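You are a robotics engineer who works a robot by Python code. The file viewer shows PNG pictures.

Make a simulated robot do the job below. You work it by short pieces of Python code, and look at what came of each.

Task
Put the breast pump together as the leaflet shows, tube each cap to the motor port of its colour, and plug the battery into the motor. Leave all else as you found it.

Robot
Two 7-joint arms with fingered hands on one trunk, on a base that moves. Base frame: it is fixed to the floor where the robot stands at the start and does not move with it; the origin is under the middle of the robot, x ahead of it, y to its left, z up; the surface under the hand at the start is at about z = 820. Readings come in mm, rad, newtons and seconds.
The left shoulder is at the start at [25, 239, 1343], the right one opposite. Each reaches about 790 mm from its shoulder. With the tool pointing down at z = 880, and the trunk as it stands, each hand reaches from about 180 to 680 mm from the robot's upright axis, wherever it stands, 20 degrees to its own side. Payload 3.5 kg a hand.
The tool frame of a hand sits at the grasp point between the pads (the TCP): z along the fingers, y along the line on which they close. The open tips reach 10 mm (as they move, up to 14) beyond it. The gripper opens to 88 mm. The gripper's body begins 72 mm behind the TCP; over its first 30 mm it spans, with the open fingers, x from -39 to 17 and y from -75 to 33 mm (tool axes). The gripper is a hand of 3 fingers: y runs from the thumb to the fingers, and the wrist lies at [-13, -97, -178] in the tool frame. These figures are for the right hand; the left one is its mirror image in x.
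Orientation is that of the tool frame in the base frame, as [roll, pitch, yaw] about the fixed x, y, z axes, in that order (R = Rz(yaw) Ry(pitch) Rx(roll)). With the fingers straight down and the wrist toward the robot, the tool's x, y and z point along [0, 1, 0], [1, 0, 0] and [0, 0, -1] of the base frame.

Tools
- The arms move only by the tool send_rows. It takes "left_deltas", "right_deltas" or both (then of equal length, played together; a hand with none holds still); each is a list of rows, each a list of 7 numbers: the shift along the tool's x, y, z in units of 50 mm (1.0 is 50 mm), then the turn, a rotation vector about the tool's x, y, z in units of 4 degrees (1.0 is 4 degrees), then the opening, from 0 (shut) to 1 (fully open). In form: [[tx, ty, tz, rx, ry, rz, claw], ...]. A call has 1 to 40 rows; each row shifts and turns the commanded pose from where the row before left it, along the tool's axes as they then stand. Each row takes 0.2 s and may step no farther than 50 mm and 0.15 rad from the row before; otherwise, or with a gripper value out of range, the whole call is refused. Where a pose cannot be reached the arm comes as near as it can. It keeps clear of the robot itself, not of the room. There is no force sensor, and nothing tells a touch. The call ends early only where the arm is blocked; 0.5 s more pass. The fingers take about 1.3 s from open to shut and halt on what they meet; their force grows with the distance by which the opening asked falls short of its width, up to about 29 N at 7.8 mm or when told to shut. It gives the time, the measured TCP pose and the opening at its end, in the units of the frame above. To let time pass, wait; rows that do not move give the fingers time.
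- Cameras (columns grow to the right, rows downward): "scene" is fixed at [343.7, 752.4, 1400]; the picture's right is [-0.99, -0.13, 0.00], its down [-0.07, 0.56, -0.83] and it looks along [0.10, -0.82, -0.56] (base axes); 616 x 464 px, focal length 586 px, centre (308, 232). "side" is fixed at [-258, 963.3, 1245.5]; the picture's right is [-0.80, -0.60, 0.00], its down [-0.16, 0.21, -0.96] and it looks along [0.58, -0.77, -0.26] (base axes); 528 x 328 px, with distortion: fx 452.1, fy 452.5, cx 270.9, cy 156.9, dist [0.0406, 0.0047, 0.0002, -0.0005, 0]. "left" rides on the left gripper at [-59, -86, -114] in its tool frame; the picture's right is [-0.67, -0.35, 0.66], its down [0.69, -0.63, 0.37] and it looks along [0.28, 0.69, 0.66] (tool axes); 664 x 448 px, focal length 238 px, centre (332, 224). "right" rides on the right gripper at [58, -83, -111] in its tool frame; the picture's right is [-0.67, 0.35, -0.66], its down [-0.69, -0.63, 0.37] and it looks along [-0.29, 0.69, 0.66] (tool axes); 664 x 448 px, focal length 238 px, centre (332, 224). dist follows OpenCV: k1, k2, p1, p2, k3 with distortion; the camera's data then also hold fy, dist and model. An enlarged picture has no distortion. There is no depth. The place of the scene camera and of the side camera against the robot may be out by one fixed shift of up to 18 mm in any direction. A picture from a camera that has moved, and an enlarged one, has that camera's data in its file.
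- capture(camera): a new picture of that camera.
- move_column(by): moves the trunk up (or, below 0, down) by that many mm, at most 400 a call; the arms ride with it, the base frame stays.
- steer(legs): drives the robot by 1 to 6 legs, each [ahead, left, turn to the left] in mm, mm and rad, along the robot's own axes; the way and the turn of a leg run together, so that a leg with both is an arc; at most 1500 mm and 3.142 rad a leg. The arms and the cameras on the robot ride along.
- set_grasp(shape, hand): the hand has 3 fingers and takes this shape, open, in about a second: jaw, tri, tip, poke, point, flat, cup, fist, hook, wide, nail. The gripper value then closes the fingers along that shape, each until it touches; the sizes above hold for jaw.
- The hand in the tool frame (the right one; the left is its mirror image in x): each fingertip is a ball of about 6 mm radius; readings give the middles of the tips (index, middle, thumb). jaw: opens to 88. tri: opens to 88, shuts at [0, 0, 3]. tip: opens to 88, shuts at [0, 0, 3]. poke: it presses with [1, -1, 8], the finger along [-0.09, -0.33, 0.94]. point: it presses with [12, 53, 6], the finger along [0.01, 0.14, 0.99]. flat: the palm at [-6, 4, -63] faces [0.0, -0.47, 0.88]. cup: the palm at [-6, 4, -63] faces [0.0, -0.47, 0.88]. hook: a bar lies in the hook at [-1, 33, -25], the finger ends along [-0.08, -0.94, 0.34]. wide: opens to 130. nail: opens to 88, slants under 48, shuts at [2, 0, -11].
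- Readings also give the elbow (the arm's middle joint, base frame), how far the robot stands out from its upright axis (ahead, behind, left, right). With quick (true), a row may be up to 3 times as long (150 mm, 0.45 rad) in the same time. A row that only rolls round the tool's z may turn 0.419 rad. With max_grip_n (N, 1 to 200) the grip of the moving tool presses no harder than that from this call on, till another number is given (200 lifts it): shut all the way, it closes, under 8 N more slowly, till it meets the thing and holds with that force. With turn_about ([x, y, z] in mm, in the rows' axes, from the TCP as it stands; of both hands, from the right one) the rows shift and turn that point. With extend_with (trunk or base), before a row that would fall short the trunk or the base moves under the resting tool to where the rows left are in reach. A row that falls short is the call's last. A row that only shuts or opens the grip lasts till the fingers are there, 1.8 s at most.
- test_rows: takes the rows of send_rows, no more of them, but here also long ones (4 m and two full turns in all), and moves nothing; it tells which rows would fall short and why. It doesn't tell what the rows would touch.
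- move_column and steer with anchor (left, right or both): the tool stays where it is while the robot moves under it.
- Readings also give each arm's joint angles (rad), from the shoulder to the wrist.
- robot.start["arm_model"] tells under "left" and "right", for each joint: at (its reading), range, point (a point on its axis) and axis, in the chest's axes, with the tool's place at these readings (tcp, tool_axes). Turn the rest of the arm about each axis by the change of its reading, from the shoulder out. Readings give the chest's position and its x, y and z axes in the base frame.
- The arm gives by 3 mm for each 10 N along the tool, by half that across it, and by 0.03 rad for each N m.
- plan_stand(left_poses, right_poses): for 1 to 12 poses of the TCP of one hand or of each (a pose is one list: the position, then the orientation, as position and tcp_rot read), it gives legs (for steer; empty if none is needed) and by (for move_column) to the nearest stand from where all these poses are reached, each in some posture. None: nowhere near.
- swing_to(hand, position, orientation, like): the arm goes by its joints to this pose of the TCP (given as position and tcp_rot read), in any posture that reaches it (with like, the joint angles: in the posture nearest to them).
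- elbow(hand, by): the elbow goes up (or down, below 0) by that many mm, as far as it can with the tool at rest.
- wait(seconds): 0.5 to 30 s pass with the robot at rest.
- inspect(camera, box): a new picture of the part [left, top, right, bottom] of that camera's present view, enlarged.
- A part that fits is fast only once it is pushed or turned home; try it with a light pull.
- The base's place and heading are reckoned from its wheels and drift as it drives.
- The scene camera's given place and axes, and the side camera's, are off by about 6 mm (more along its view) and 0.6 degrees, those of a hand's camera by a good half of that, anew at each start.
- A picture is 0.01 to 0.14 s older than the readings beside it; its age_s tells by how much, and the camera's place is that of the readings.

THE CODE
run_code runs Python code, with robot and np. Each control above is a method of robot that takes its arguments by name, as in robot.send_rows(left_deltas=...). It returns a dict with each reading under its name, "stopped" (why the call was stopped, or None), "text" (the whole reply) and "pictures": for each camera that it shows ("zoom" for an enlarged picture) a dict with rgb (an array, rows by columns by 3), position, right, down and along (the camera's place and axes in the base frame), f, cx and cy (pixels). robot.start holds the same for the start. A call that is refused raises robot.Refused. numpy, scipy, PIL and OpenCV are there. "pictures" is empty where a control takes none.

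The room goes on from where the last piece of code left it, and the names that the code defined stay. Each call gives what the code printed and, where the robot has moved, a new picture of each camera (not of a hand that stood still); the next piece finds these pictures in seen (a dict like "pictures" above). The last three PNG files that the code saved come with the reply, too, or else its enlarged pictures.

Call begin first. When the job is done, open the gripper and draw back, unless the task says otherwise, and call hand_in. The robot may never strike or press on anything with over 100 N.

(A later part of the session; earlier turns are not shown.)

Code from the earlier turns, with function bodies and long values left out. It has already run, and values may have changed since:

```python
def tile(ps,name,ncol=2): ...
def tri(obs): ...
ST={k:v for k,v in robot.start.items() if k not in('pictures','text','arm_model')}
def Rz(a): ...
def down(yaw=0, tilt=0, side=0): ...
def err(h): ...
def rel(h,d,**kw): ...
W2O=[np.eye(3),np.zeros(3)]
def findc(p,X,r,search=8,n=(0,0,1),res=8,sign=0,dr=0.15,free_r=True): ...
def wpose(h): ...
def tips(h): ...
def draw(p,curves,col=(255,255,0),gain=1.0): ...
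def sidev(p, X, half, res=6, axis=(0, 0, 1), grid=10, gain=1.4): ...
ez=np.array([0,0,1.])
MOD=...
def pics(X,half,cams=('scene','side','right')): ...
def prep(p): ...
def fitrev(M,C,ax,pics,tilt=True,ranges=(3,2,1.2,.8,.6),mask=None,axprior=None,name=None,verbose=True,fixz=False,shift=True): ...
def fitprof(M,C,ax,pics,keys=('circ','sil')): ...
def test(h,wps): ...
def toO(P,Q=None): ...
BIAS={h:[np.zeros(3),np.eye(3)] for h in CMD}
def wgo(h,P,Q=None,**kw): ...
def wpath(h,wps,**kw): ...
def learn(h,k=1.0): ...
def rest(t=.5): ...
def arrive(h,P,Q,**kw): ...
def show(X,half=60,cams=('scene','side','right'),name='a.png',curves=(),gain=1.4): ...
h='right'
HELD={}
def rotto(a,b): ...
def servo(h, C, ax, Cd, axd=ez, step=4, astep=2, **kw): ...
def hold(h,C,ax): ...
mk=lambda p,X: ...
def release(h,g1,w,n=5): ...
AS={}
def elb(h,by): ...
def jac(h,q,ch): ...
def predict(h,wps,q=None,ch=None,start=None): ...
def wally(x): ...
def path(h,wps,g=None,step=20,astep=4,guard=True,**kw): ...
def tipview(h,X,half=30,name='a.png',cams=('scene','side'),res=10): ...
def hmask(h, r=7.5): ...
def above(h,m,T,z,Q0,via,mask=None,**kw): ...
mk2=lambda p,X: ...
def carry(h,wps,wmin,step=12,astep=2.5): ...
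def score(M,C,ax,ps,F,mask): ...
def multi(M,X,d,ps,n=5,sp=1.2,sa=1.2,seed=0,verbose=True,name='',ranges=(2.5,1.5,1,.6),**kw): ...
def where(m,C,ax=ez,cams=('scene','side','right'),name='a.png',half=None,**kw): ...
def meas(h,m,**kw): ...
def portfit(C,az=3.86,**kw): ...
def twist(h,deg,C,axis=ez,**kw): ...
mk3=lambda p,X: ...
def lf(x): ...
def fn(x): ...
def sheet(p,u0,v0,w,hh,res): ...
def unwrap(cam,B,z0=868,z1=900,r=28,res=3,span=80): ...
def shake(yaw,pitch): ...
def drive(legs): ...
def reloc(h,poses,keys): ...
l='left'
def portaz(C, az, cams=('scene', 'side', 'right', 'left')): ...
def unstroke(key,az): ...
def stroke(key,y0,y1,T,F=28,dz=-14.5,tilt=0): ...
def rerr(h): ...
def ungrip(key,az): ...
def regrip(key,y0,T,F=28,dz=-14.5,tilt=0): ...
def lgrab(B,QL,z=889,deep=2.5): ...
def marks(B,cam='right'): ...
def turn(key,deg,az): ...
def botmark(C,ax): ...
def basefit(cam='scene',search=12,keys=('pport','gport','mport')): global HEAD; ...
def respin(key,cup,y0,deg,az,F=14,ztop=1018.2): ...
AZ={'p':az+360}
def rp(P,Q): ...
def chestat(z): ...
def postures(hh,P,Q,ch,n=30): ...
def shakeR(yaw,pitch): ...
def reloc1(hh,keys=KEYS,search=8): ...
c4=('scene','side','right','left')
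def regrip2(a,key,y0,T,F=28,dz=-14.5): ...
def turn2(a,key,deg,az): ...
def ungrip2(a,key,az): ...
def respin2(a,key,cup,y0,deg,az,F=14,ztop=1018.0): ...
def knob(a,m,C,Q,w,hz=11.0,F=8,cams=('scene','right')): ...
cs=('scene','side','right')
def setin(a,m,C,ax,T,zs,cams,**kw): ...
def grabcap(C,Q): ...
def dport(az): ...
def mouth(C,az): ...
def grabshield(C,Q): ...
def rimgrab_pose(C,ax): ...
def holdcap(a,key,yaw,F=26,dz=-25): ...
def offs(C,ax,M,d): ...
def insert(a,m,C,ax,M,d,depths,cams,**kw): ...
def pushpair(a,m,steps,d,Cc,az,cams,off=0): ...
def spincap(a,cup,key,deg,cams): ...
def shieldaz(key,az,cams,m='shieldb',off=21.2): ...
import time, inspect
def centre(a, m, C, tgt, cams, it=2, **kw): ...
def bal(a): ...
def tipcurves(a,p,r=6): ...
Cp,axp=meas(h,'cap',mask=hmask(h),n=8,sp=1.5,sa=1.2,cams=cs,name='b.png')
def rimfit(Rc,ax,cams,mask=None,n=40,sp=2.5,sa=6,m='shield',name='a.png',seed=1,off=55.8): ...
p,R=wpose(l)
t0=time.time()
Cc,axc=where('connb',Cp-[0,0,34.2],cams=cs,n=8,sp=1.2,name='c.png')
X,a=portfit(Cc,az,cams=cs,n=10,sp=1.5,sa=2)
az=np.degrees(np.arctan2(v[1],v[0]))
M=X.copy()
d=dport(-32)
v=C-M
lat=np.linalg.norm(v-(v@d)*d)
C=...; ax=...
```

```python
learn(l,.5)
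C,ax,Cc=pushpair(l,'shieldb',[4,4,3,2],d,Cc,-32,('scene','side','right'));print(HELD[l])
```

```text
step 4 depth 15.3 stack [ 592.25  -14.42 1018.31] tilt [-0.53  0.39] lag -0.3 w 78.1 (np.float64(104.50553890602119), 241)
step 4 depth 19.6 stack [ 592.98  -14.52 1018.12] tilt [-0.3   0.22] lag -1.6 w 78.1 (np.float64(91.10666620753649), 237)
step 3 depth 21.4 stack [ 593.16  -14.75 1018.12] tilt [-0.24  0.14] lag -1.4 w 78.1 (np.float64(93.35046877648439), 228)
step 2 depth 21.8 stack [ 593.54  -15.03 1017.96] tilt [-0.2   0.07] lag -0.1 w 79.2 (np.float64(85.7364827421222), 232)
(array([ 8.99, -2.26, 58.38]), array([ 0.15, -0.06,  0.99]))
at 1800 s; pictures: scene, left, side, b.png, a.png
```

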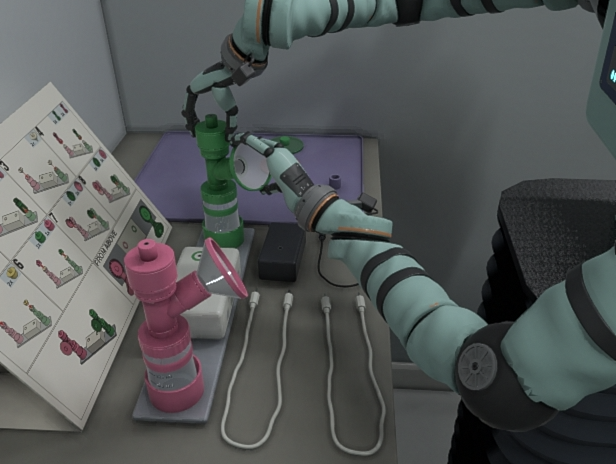

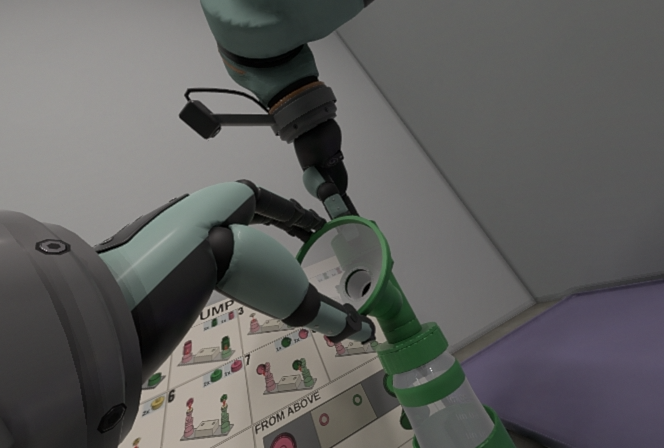

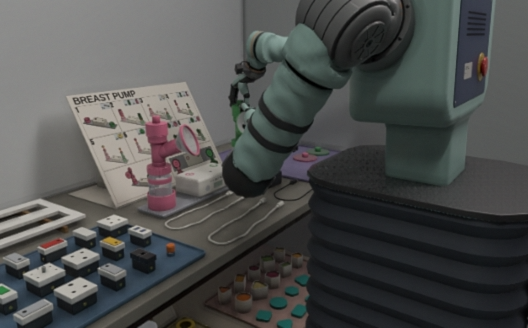

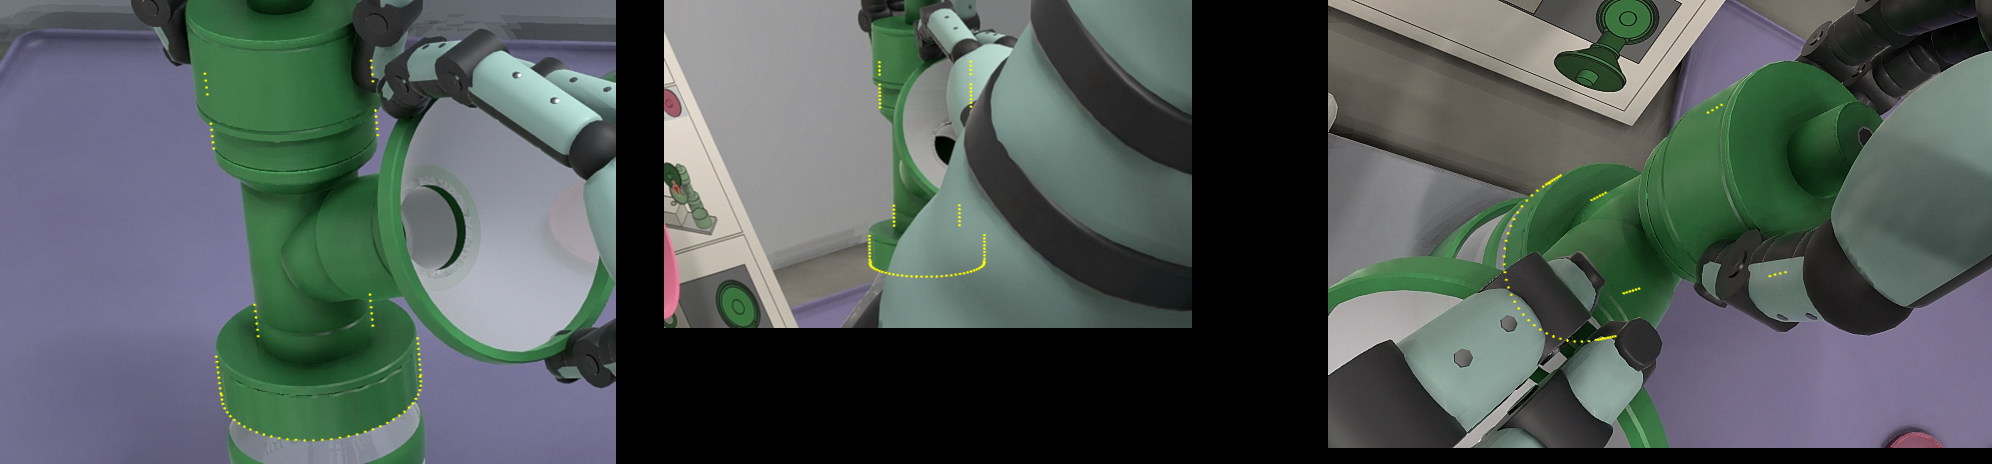

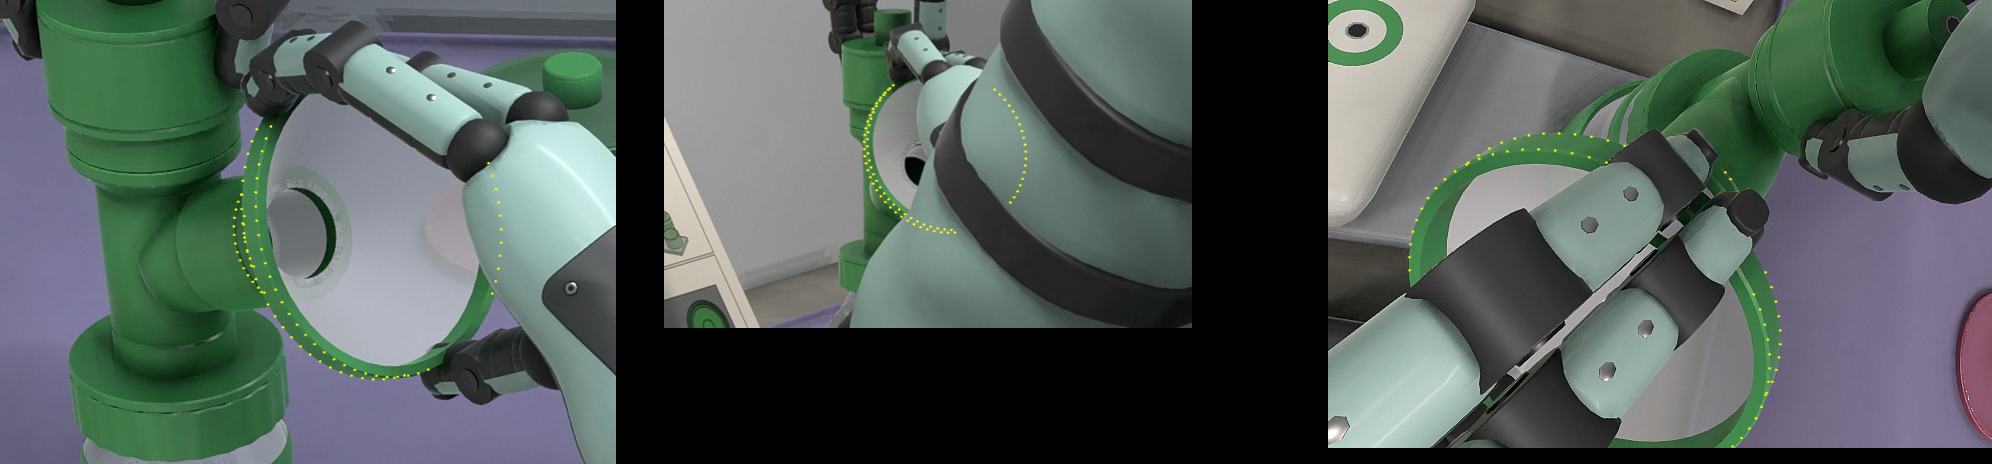

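```python
C,ax,Cc=pushpair(l,'shieldb',[2,2,1.5],d,Cc,-32,('scene','side','right'));print(HELD[l],ST['left_fingertips'],err(h),BIAS[h][0])
```

```text
step 2 depth 21.8 stack [ 593.84  -15.39 1017.96] tilt [-0.42  0.31] lag 1.4 w 79.1 (np.float64(87.00024926660502), 232)
step 2 depth 19.7 stack [ 594.3   -15.82 1017.87] tilt [-0.28  0.2 ] lag 2.4 w 78.3 (np.float64(58.7297007141262), 227)
step 1.5 depth 21.4 stack [ 594.18  -15.73 1017.95] tilt [-0.29  0.18] lag 3.5 w 78.2 (np.float64(80.15217382286654), 225)
(array([ 6.83, -2.46, 57.36]), array([ 0.13, -0.07,  0.99])) [[-5.2, 44.5, 3.6], [9.4, 42.9, 3.7], [0.6, -40.8, 3.7]] (array([ 0.59, -0.58,  0.22]), array([-0.12, -0.06,  0.17])) [-0.99  0.74 -0.28]
at 1803 s; pictures: scene, side, b.png, a.png
```

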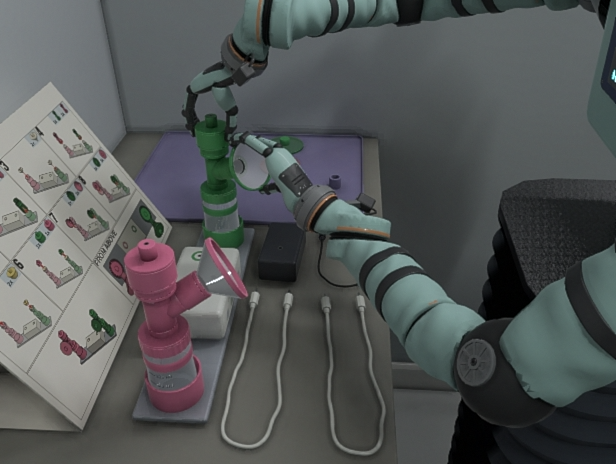

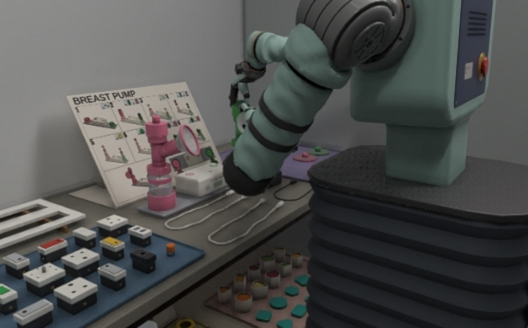

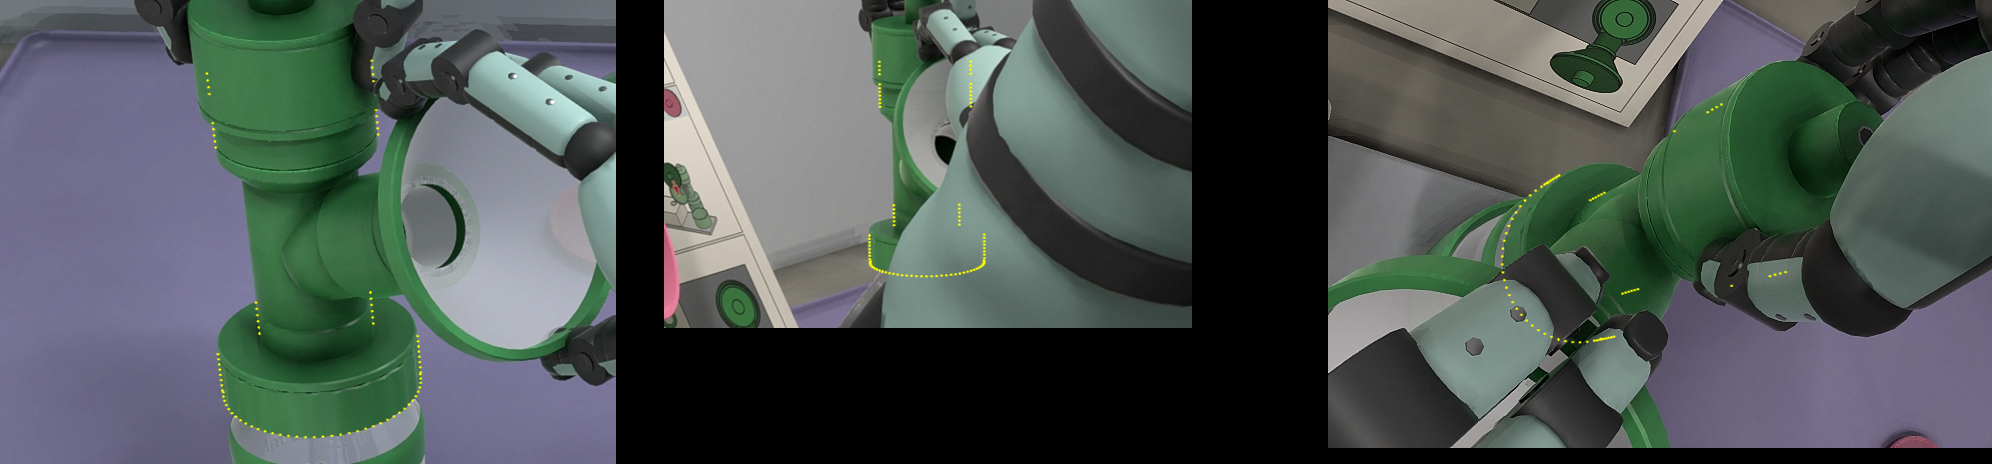

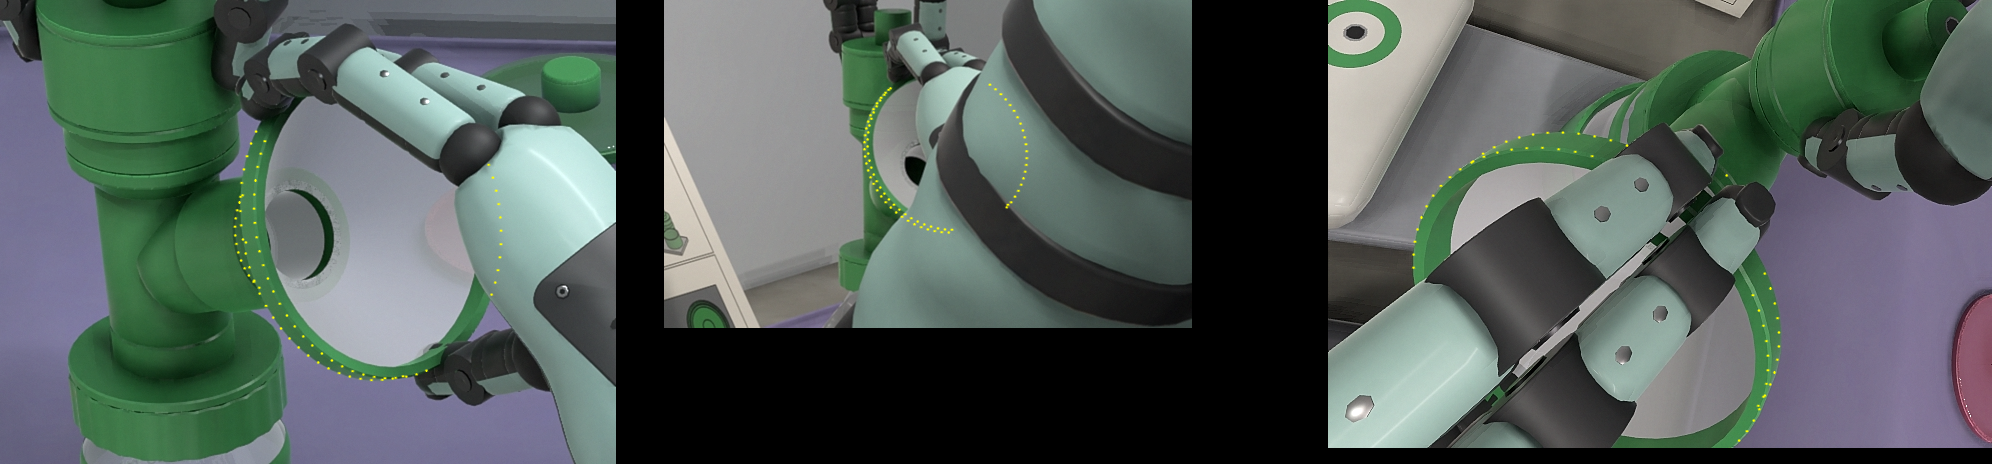

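```python
rel(l,W2O[0].T@d*-5,step=1.5,quiet=True);rest()
release(l,1.0,76,5)
rel(l,W2O[0].T@d*-20,step=4,quiet=True);rel(l,W2O[0].T@np.array([-45,55,25.]),step=10,quiet=True);rest(1.5)
Cp,axp=meas(h,'cap',mask=hmask(h),n=8,sp=1.5,sa=1.2,cams=cs,name='b.png');AS['gcap']=Cp
a_,C,ax=shieldaz('gcap',-32,cs);print('droop',np.degrees(np.arcsin(-ax[2])),'stack tilt',np.degrees(axp[:2]))
```

```text
left open 87.6
cap score 209/407 C [ 592.81  -14.84 1052.16] ax [ 0.28 -0.77 89.18]
shieldb score 165/375 C [569.54  -0.04 974.49] ax [ 49.55 -29.44 -25.05]
shield az -32.7
  along 21.5 lateral [-0.1  -0.09 -0.08] angle 0.1
droop 25.048565619240694 stack tilt [ 0.28 -0.77]
at 1813 s; pictures: scene, left, side, b.png, a.png
```

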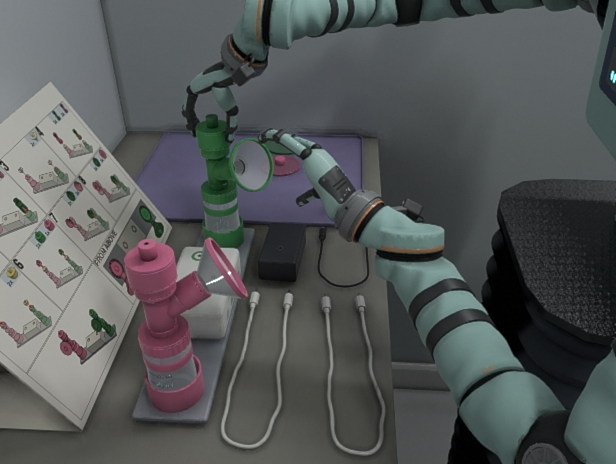

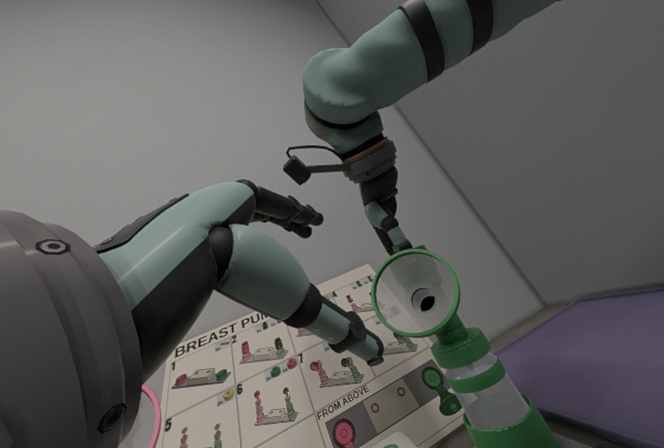

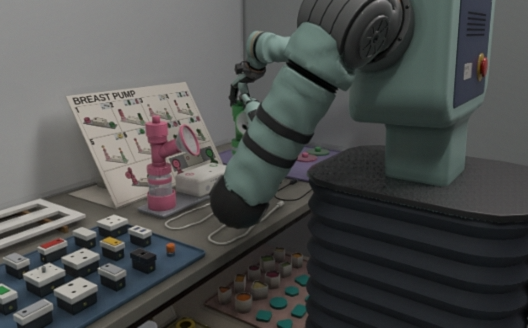

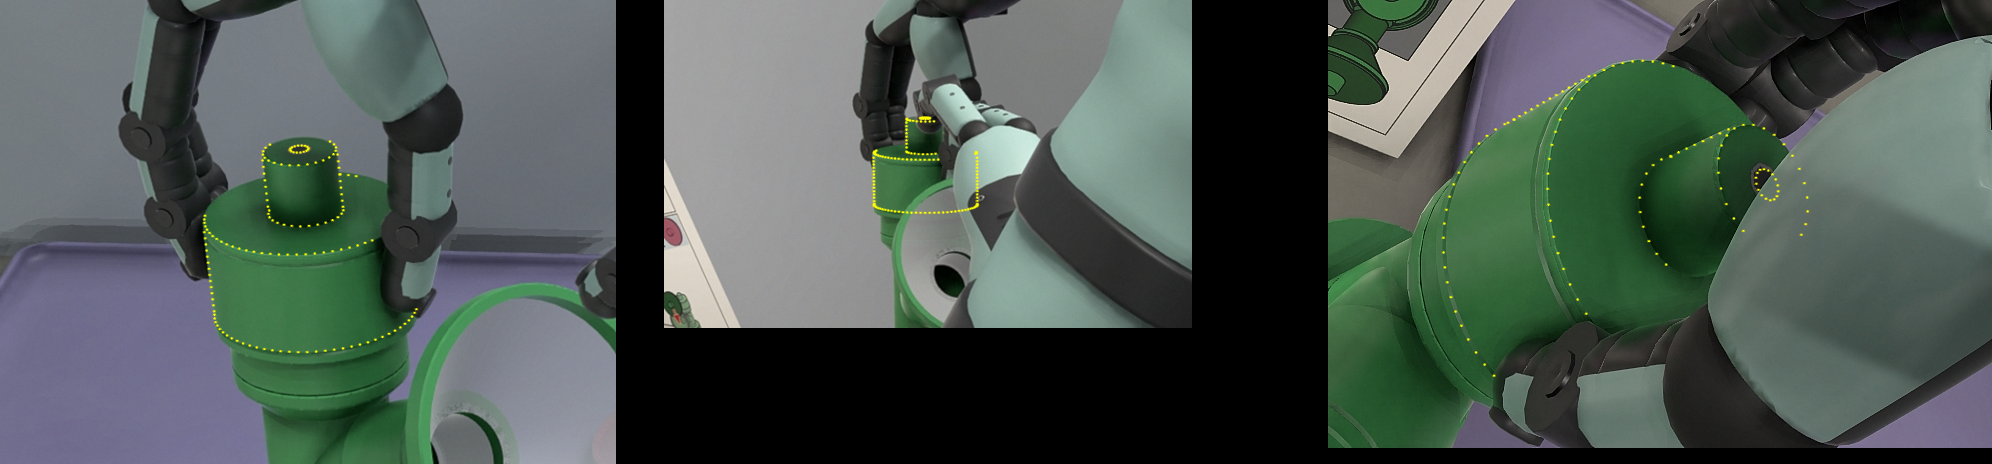

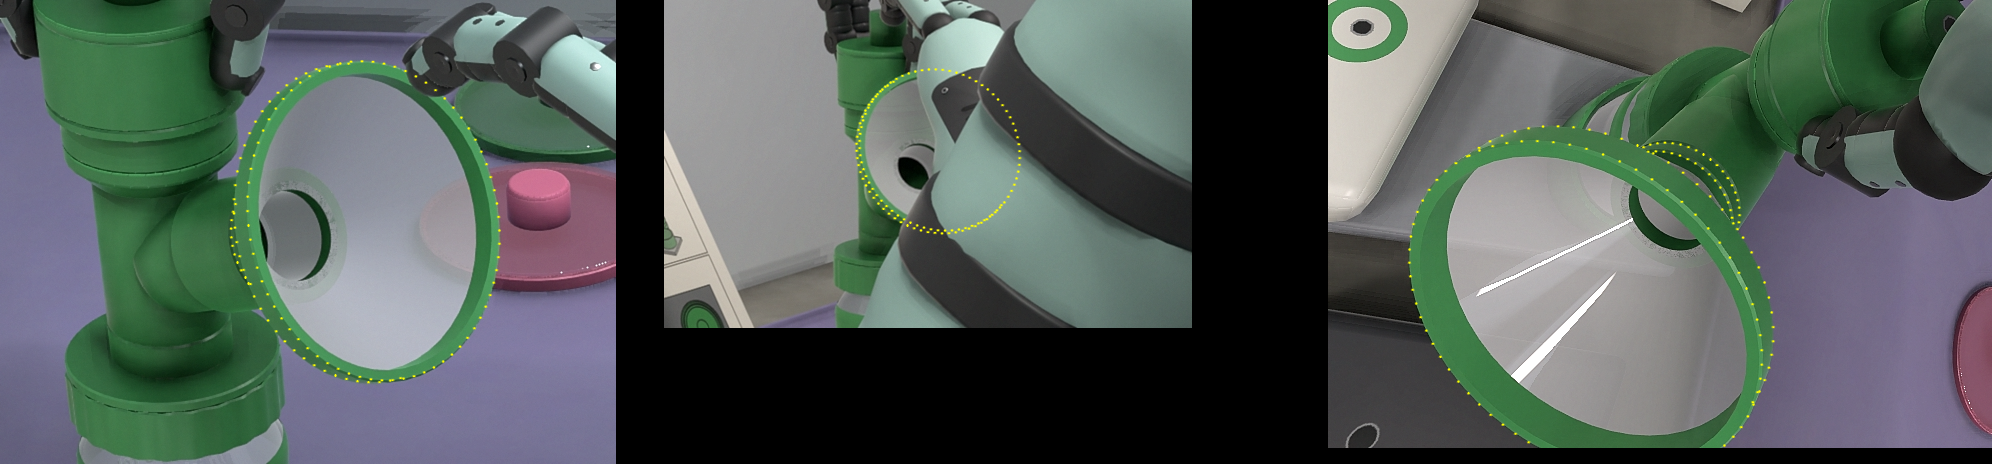

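```python
wgo(l,np.array([430,170,1060.]),shake(-30,25)@Rz(80),step=12);rest()
spincap(h,'gcup','gcap',36.5,cs)
AZ['g'],C,ax=shieldaz('gcap',4,cs)
```

```text
left at [ 430.5  170.4 1059.5] err [0.31 0.97 0.15] [0.03 0.22 0.1 ] w 86.6 elb [137.2, 526.4, 998.2]
cap score 213/408 C [ 592.56  -13.88 1052.53] ax [-0.01 -0.24 89.76]
cap score 196/397 C [ 593.01  -14.78 1052.53] ax [ 0.46 -0.56 89.27]
right open 63.1
cap score 305/577 C [ 593.39  -15.09 1052.22] ax [-0.13  0.14 89.81]
shieldb score 199/478 C [565.91 -17.1  974.88] ax [ 64.69   2.8  -25.14]
shield az 3.5
  along 21.4 lateral [ 0.12 -0.33  0.2 ] angle 0.4
at 1826 s; pictures: scene, right, left, side, b.png, a.png
```

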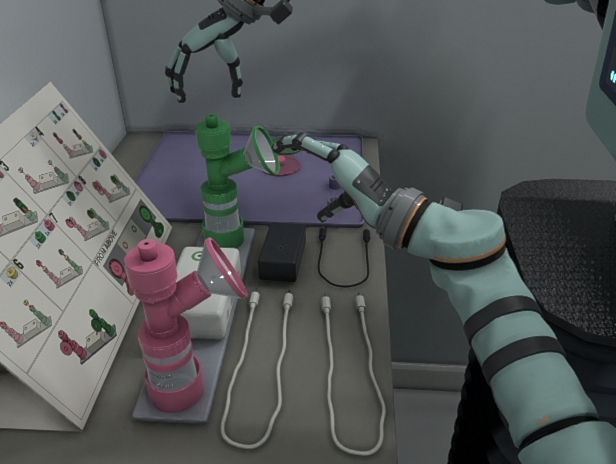

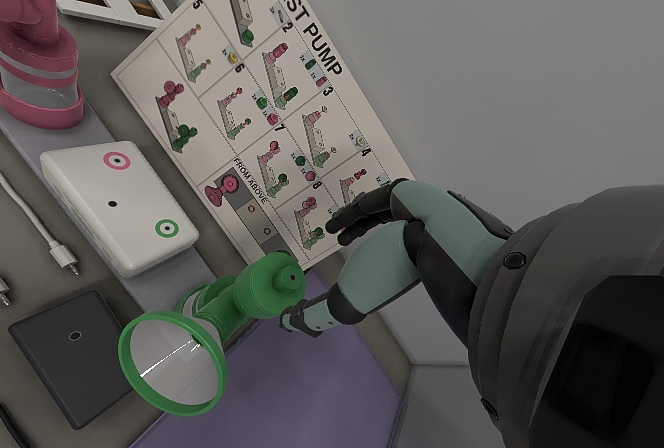

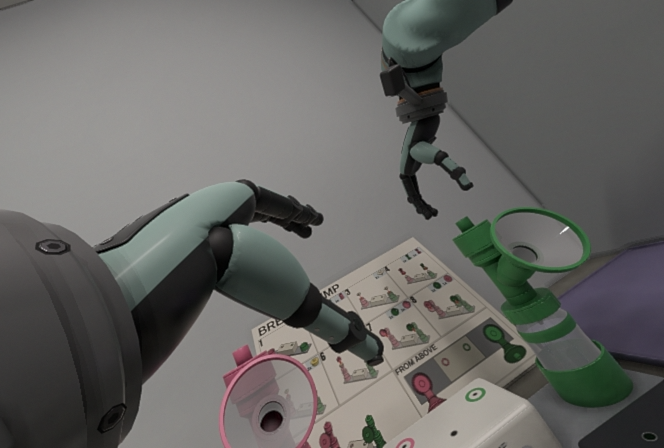

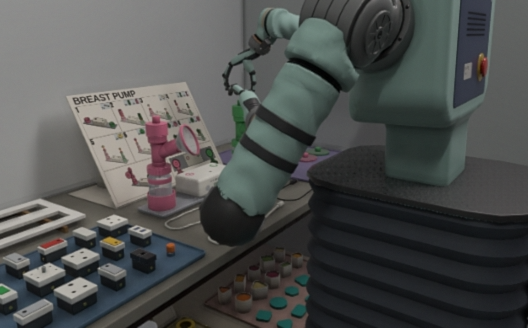

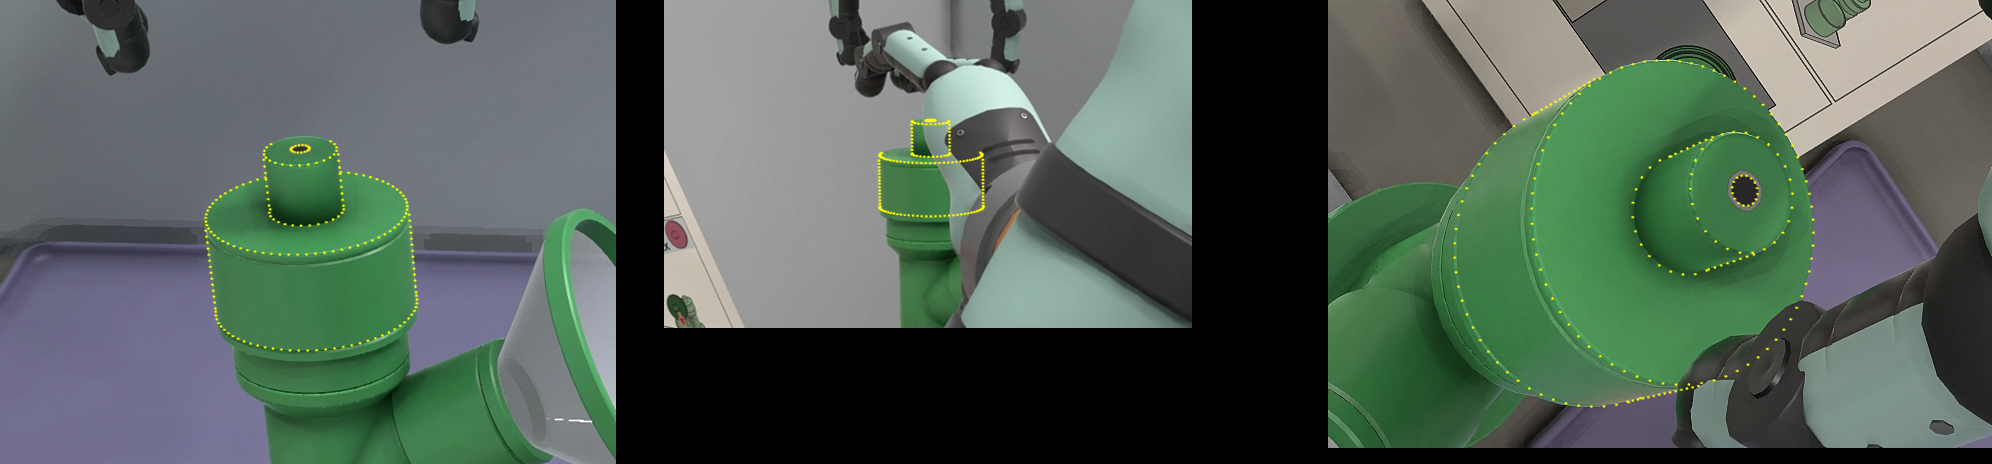

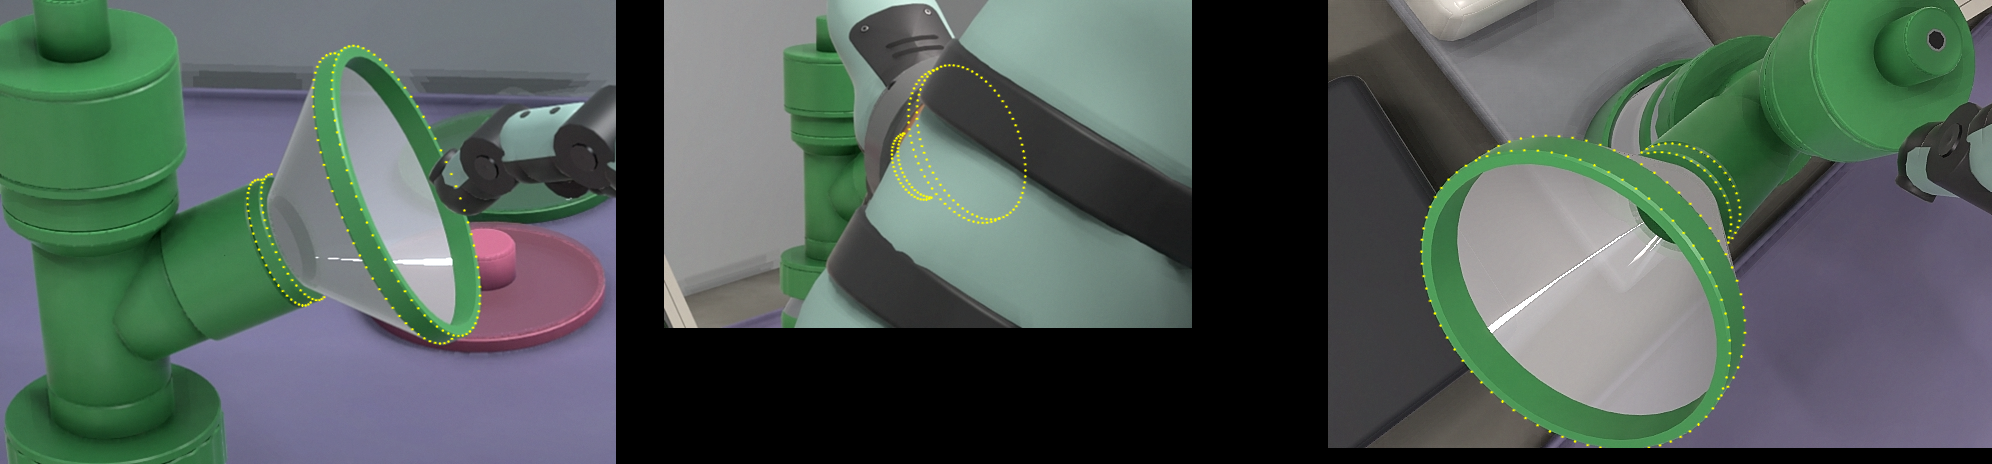

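```python
wl=[(np.array([440,220,1110.]),down(-20,45)),(np.array([500,280,1125.]),down(0,15)),(np.array([560,305,1115.]),down(12,0))]
print(test(l,[toO(P,Q) for P,Q in wl]))
for q,e,w in predict(l,[toO(P,Q) for P,Q in wl])[::4]: print(q.round(2),e.round(),w.round())
wr=[(np.array([585,-60,1125.]),down(10,0)),(np.array([560,-220,1080.]),down(-15,0)),(np.array([547,-297,900.]),down(-20,0)),(np.array([547,-297,838.]),down(-20,0))]
print(test(h,[toO(P,Q) for P,Q in wr]))
print(np.round(shake(-30,25)@Rz(80),2),np.round(down(-20,45),2))
```

```text
every row is in reach
[ 0.37  0.52 -0.98  2.21 -0.66 -0.95  1.69] [ 145.  531. 1001.] [ 253.  272. 1064.]
[ 0.49  0.58 -0.88  2.38 -0.09 -1.26  1.42] [ 179.  546. 1026.] [ 257.  291. 1133.]
[ 0.58  0.54 -0.73  2.41  0.36 -1.61  1.35] [ 209.  534. 1039.] [ 275.  297. 1188.]
[ 0.66  0.43 -0.57  2.32  0.68 -1.95  1.4 ] [ 234.  501. 1042.] [ 307.  294. 1228.]
[ 0.74  0.3  -0.42  2.18  0.93 -2.3   1.48] [ 257.  462. 1050.] [ 349.  292. 1263.]
[ 0.84  0.2  -0.29  1.94  1.05 -2.49  1.57] [ 279.  431. 1068.] [ 410.  293. 1284.]
every row is in reach
[[ 0.43  0.45  0.78]
 [ 0.89 -0.06 -0.45]
 [-0.16  0.89 -0.42]] [[ 0.34  0.66  0.66]
 [ 0.94 -0.24 -0.24]
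 [ 0.    0.71 -0.71]]
at 1826 s; pictures: scene, side
```

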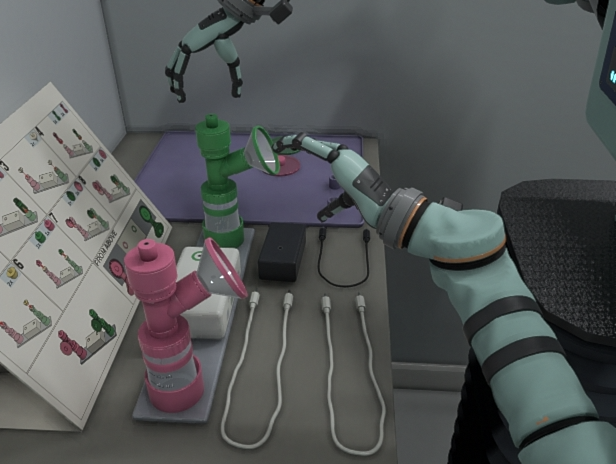

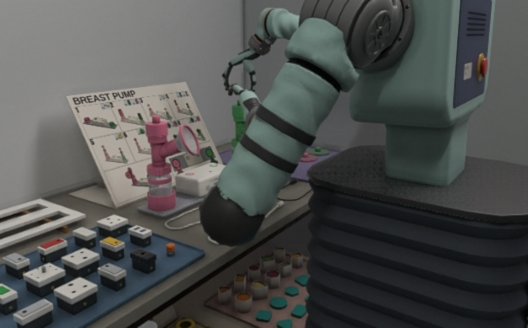

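```python
for P,Q in wl: wgo(l,P,Q,step=12,astep=3.5,g=.76)
rest();print(ST['left_joint angles'])
wpath(h,wr[:2],step=18,astep=4);wpath(h,[(np.array([547,-297,900.]),down(-20,0))],step=15,g=.36);rest()
print(ST['right_elbow'])
show(np.array([547,-297,830.]),55,cams=cs)
```

```text
left at [ 442.3  220.3 1109.1] err [ 2.16  0.85 -0.25] [-0.27  0.13  0.3 ] w 69.0 elb [196.8, 545.1, 1035.3]
left at [ 501.5  279.2 1123.2] err [ 1.43 -0.31 -1.15] [-0.02  0.29 -0.16] w 69.0 elb [266.5, 453.3, 1053.2]
left at [ 561.5  305.4 1113.3] err [ 1.46  0.82 -1.05] [-0.19 -0.01  0.04] w 69.0 elb [300.7, 433.8, 1098.0]
[0.951, 0.234, -0.265, 1.723, 1.173, -2.553, 1.684]
right at [ 560.2 -220.2 1080.3] err [-1.62  0.76  0.02] [ 0.24 -0.02  0.29] w 63.0 elb [208.0, -346.3, 1255.9]
right at [ 548.6 -297.3  899.8] err [-0.31  0.67 -0.48] [0.08 0.26 0.25] w 31.1 elb [187.0, -338.8, 1176.5]
[187.0, -338.8, 1176.5]
at 1841 s; pictures: scene, right, left, side, a.png
```

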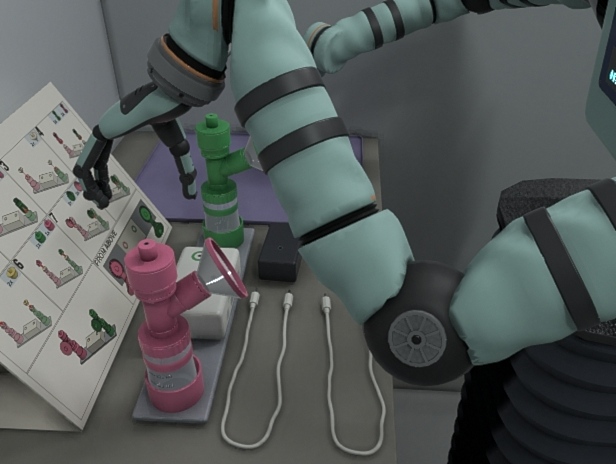

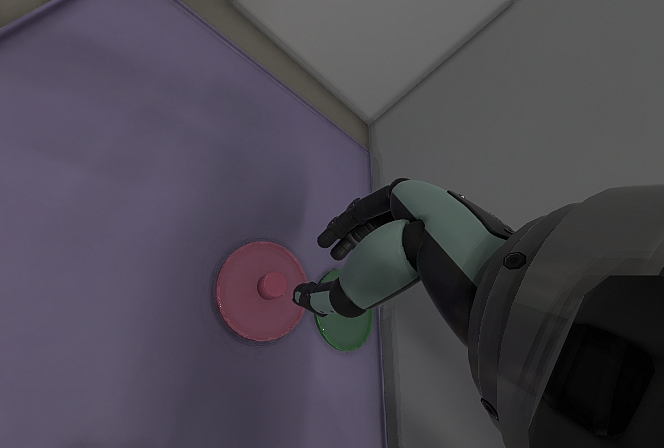

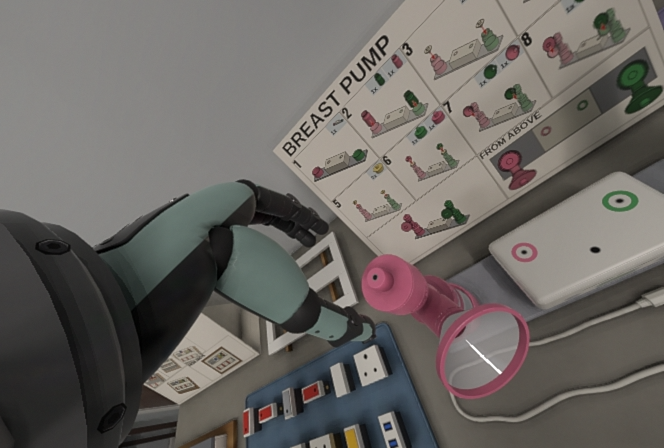

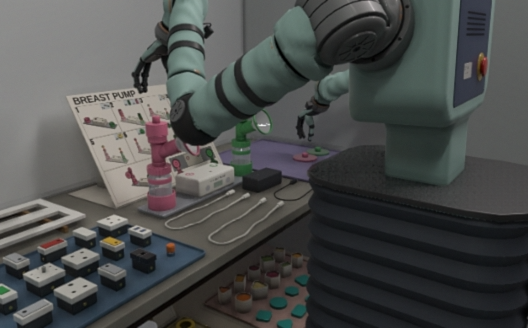

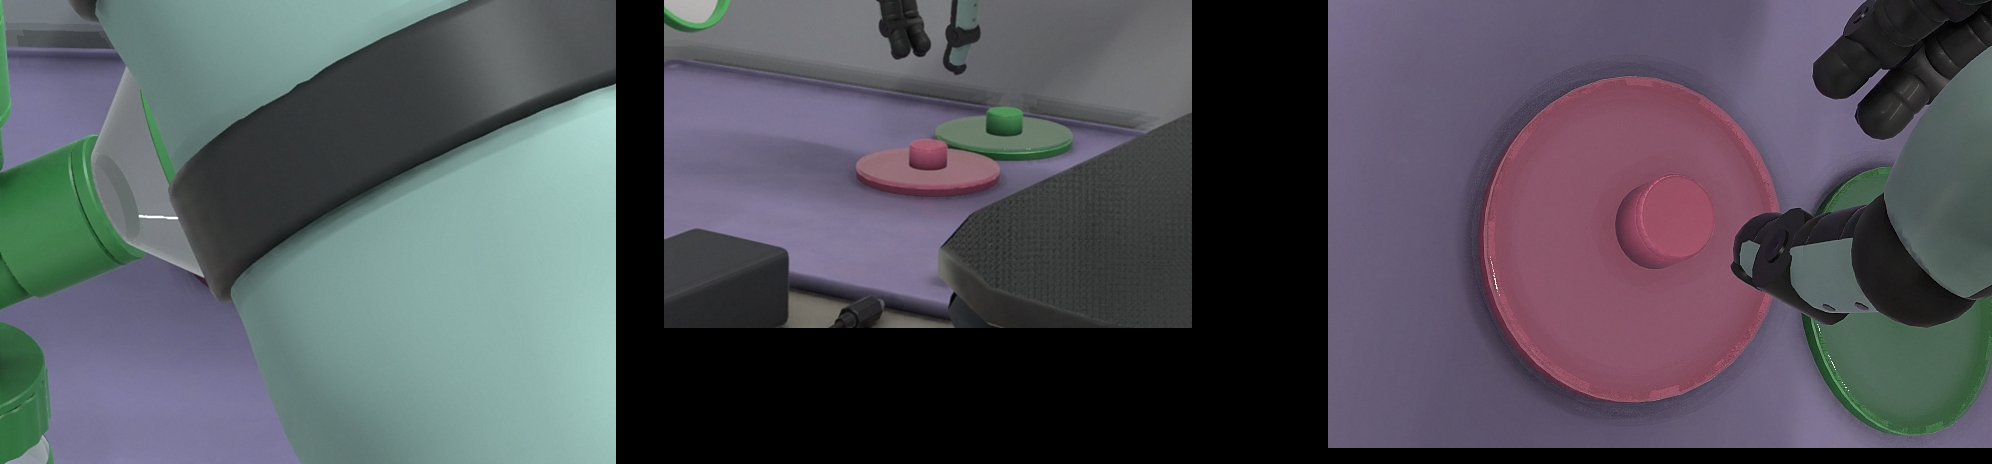

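```python
elb(l,170);rest()
ps=pics(np.array([547,-297,830.]),45,cs)
tile([draw(p,[],gain=1.4) for p in ps],'a.png',3)
```

```text
elbow [319.9, 545.3, 1265.3] [1.412, 0.831, -1.11, 1.744, 1.522, -1.843, 1.925] (array([ 2.06, -0.98, -0.95]), array([-0.14, -0.  ,  0.04]))
at 1843 s; pictures: scene, side, a.png
```

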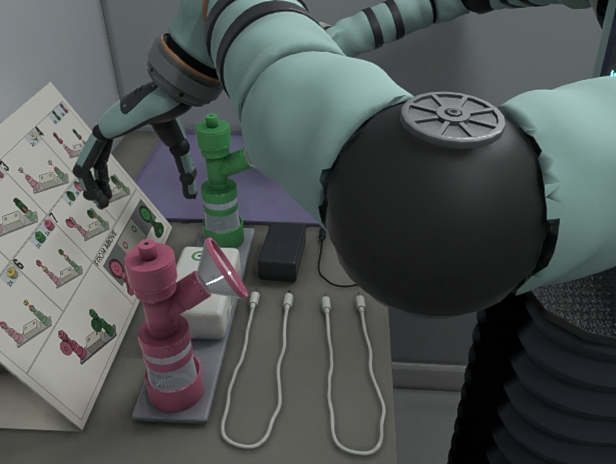

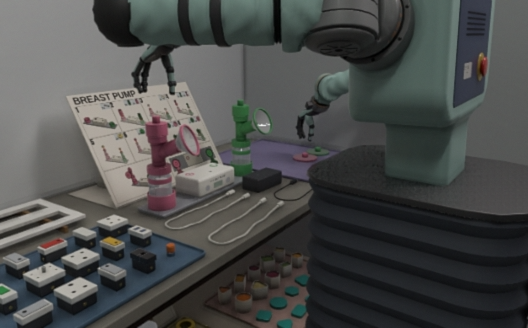

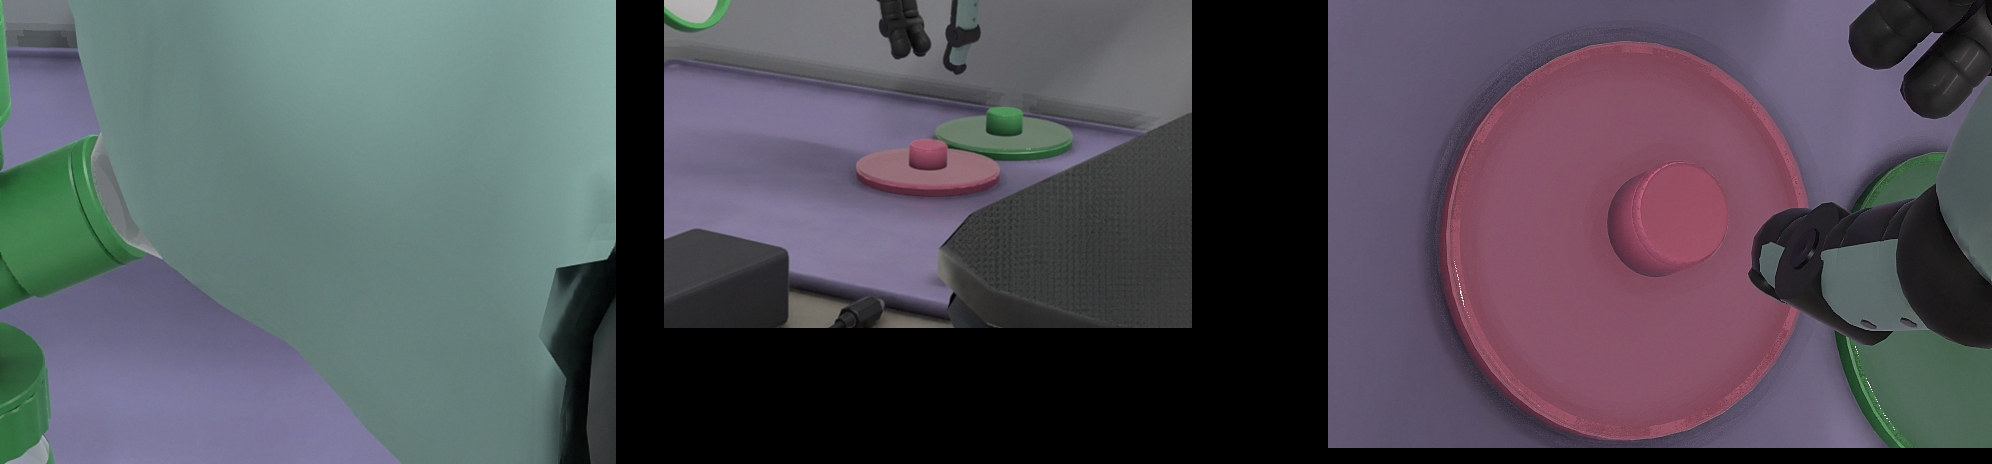

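```python
pS,pR=ps[1],ps[2]
k=tri([(pS,(928-664,145)),(pR,(1680-1328,210))]) if False else None
tile([sidev(pS,[547,-297,832],(50,18),res=8,grid=5)],'b.png',1)
for z in(823.4,826,828.4):
    d_=findc(pR,[547,-297,z],40.5,6,dr=.06);print(z,d_['C'],d_['r'],d_['score'])
for z in(838,840.4,842):
    d_=findc(pR,[547,-297,z],10,4,dr=.1);print(z,d_['C'],d_['r'],d_['score'])
```

```text
823.4 [ 548.15 -298.36  823.4 ] 42.675112243174596 2.765702384133841
826 [ 547.3  -297.22  826.  ] 42.119444485699105 2.7700392948953754
828.4 [ 546.5  -296.15  828.4 ] 41.58776828139734 2.7857424546299607
838 [ 548.15 -298.1   838.  ] 10.491715631779531 2.0137677369802423
840.4 [ 547.29 -296.95  840.4 ] 10.34554143882906 2.0141233528280527
842 [ 546.74 -296.23  842.  ] 10.26450263225668 2.0174823107373814
at 1843 s; pictures: b.png
```

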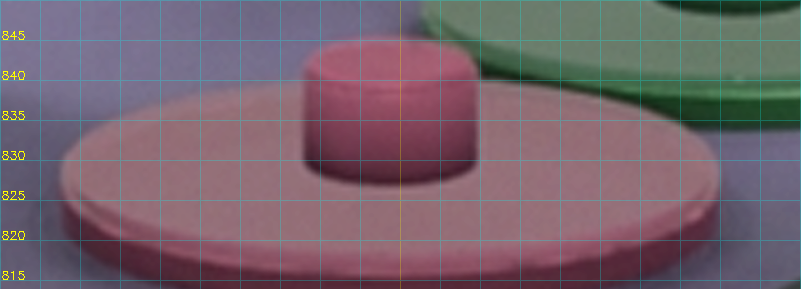

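```python
MOD['cov']=dict(prof=[(-18.8,41.0),(-12.8,41.0),(-12.4,10.7),(-.5,10.7),(0,10.2)],circ=[(-18.8,41.1),(-12.9,41.0),(-12.3,10.8),(-.4,10.5)],sil=[(-11,10.8,-2,10.8)])
C,ax=where('cov',np.array([546.6,-296,842.2]),tilt=False,cams=('side','right'),n=16,sp=1.5,mask=hmask(h))
fitprof(MOD['cov'],C,ax,pics(C-[0,0,10],48,('side','right')))
C,ax=where('cov',C,tilt=False,cams=('side','right'),n=8,sp=1,mask=hmask(h));print(MOD['cov'])
```

```text
cov score 159/311 C [ 547.09 -294.95  842.78] ax [ 0.  0. 90.]
   circ [-18.8  41.1] -> [-20.13  40.12] 58 42
   circ [-12.9  41. ] -> [-12.83  40.89] 106 64
   circ [-12.3  10.8] -> [-12.66  10.54] 28 19
   circ [-0.4 10.5] -> [-0.45 10.52] 39 28
   sil [-11.   10.8  -2.   10.8] -> [-11.    10.96  -2.    10.96] 18 11
cov score 145/256 C [ 546.55 -294.19  843.06] ax [ 0.  0. 90.]
{'prof': [(-18.8, 41.0), (-12.8, 41.0), (-12.4, 10.7), (-0.5, 10.7), (0, 10.2)], 'circ': [(np.float64(-20.13), np.float64(40.12)), (np.float64(-12.83), np.float64(40.89)), (np.float64(-12.66), np.float64(10.54)), (np.float64(-0.45), np.float64(10.52))], 'sil': [(np.float64(-11.0), np.float64(10.96), np.float64(-2.0), np.float64(10.96))]}
at 1843 s; pictures: a.png
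```

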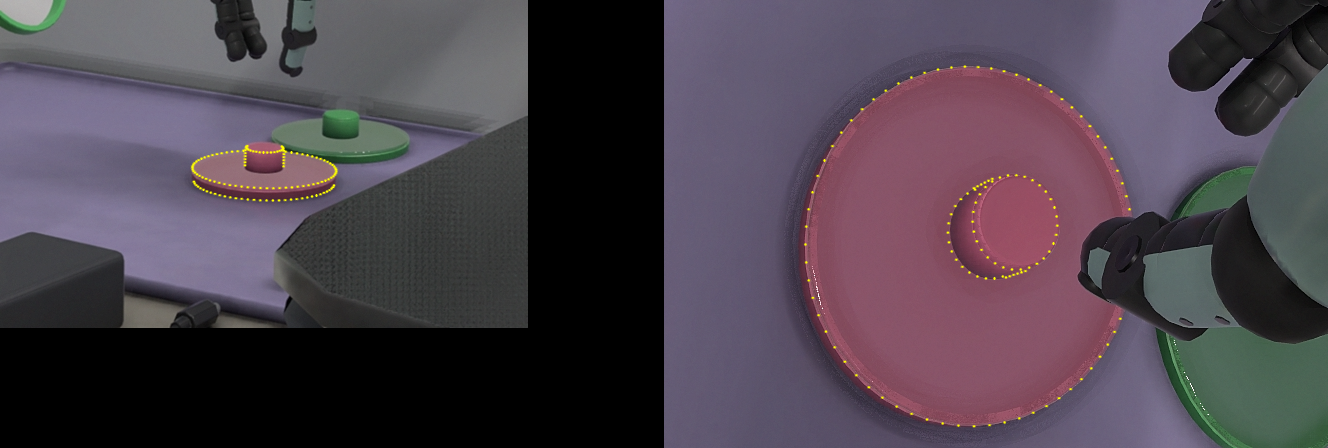

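```python
MOD['cov']=dict(prof=[(-19,41.0),(-12.8,41.0),(-12.4,10.7),(-.5,10.7),(0,10.2)],circ=[(-19,41.0),(-12.9,41.0),(-12.5,10.7),(-.45,10.5)],sil=[(-11,10.8,-2,10.8)])
def grabcov(C,Q,cams):
    Pg=np.r_[C[:2],841.3]+Q[:,0]*0.8-Q[:,1]*1.0
    arrive(h,Pg+[0,0,22],Q,step=8,g=.38)
    C=centre(h,'cov',C,(-.8,1),cams,2,fixz=True,ranges=(3,2,1.2,.6))
    rel(h,[0,0,-14],step=4,quiet=True);rest()
    C=centre(h,'cov',C,(-.8,1),cams,2,fixz=True)
    dz=841.3-wpose(h)[0][2];print('dz',dz);rel(h,[0,0,float(np.clip(dz,-9,-7))],step=2.5,quiet=True);rest();print(wpose(h)[0],tips(h))
    return C
C=grabcov(np.array([547,-295.5,842.4]),down(-20,0),('side','right'))
show(C,30,cams=('side','right'),name='b.png')
```

```text
right arrived [ 546.38 -295.17  861.8 ] off [ 0.04 -0.76 -1.5 ] [-0.01 -0.03 -0.22] elb [193.7, -333.7, 1156.4]
 in tool [ 0.15  1.1  19.4 ] (np.float64(138.76522068750594), 285)
 in tool [-1.48  1.58 19.89] (np.float64(135.42963830218207), 281)
 in tool [-0.25  0.05  5.59] (np.float64(109.5322802560727), 261)
 in tool [0.15 1.86 6.39] (np.float64(135.84352560294934), 264)
dz -7.299999999999841
[ 547.88 -292.57  840.6 ] [[ 571.85 -296.07  836.41]
 [ 566.24 -309.56  837.61]
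 [ 526.15 -284.46  839.09]]
at 1853 s; pictures: scene, right, side, a.png, b.png
```

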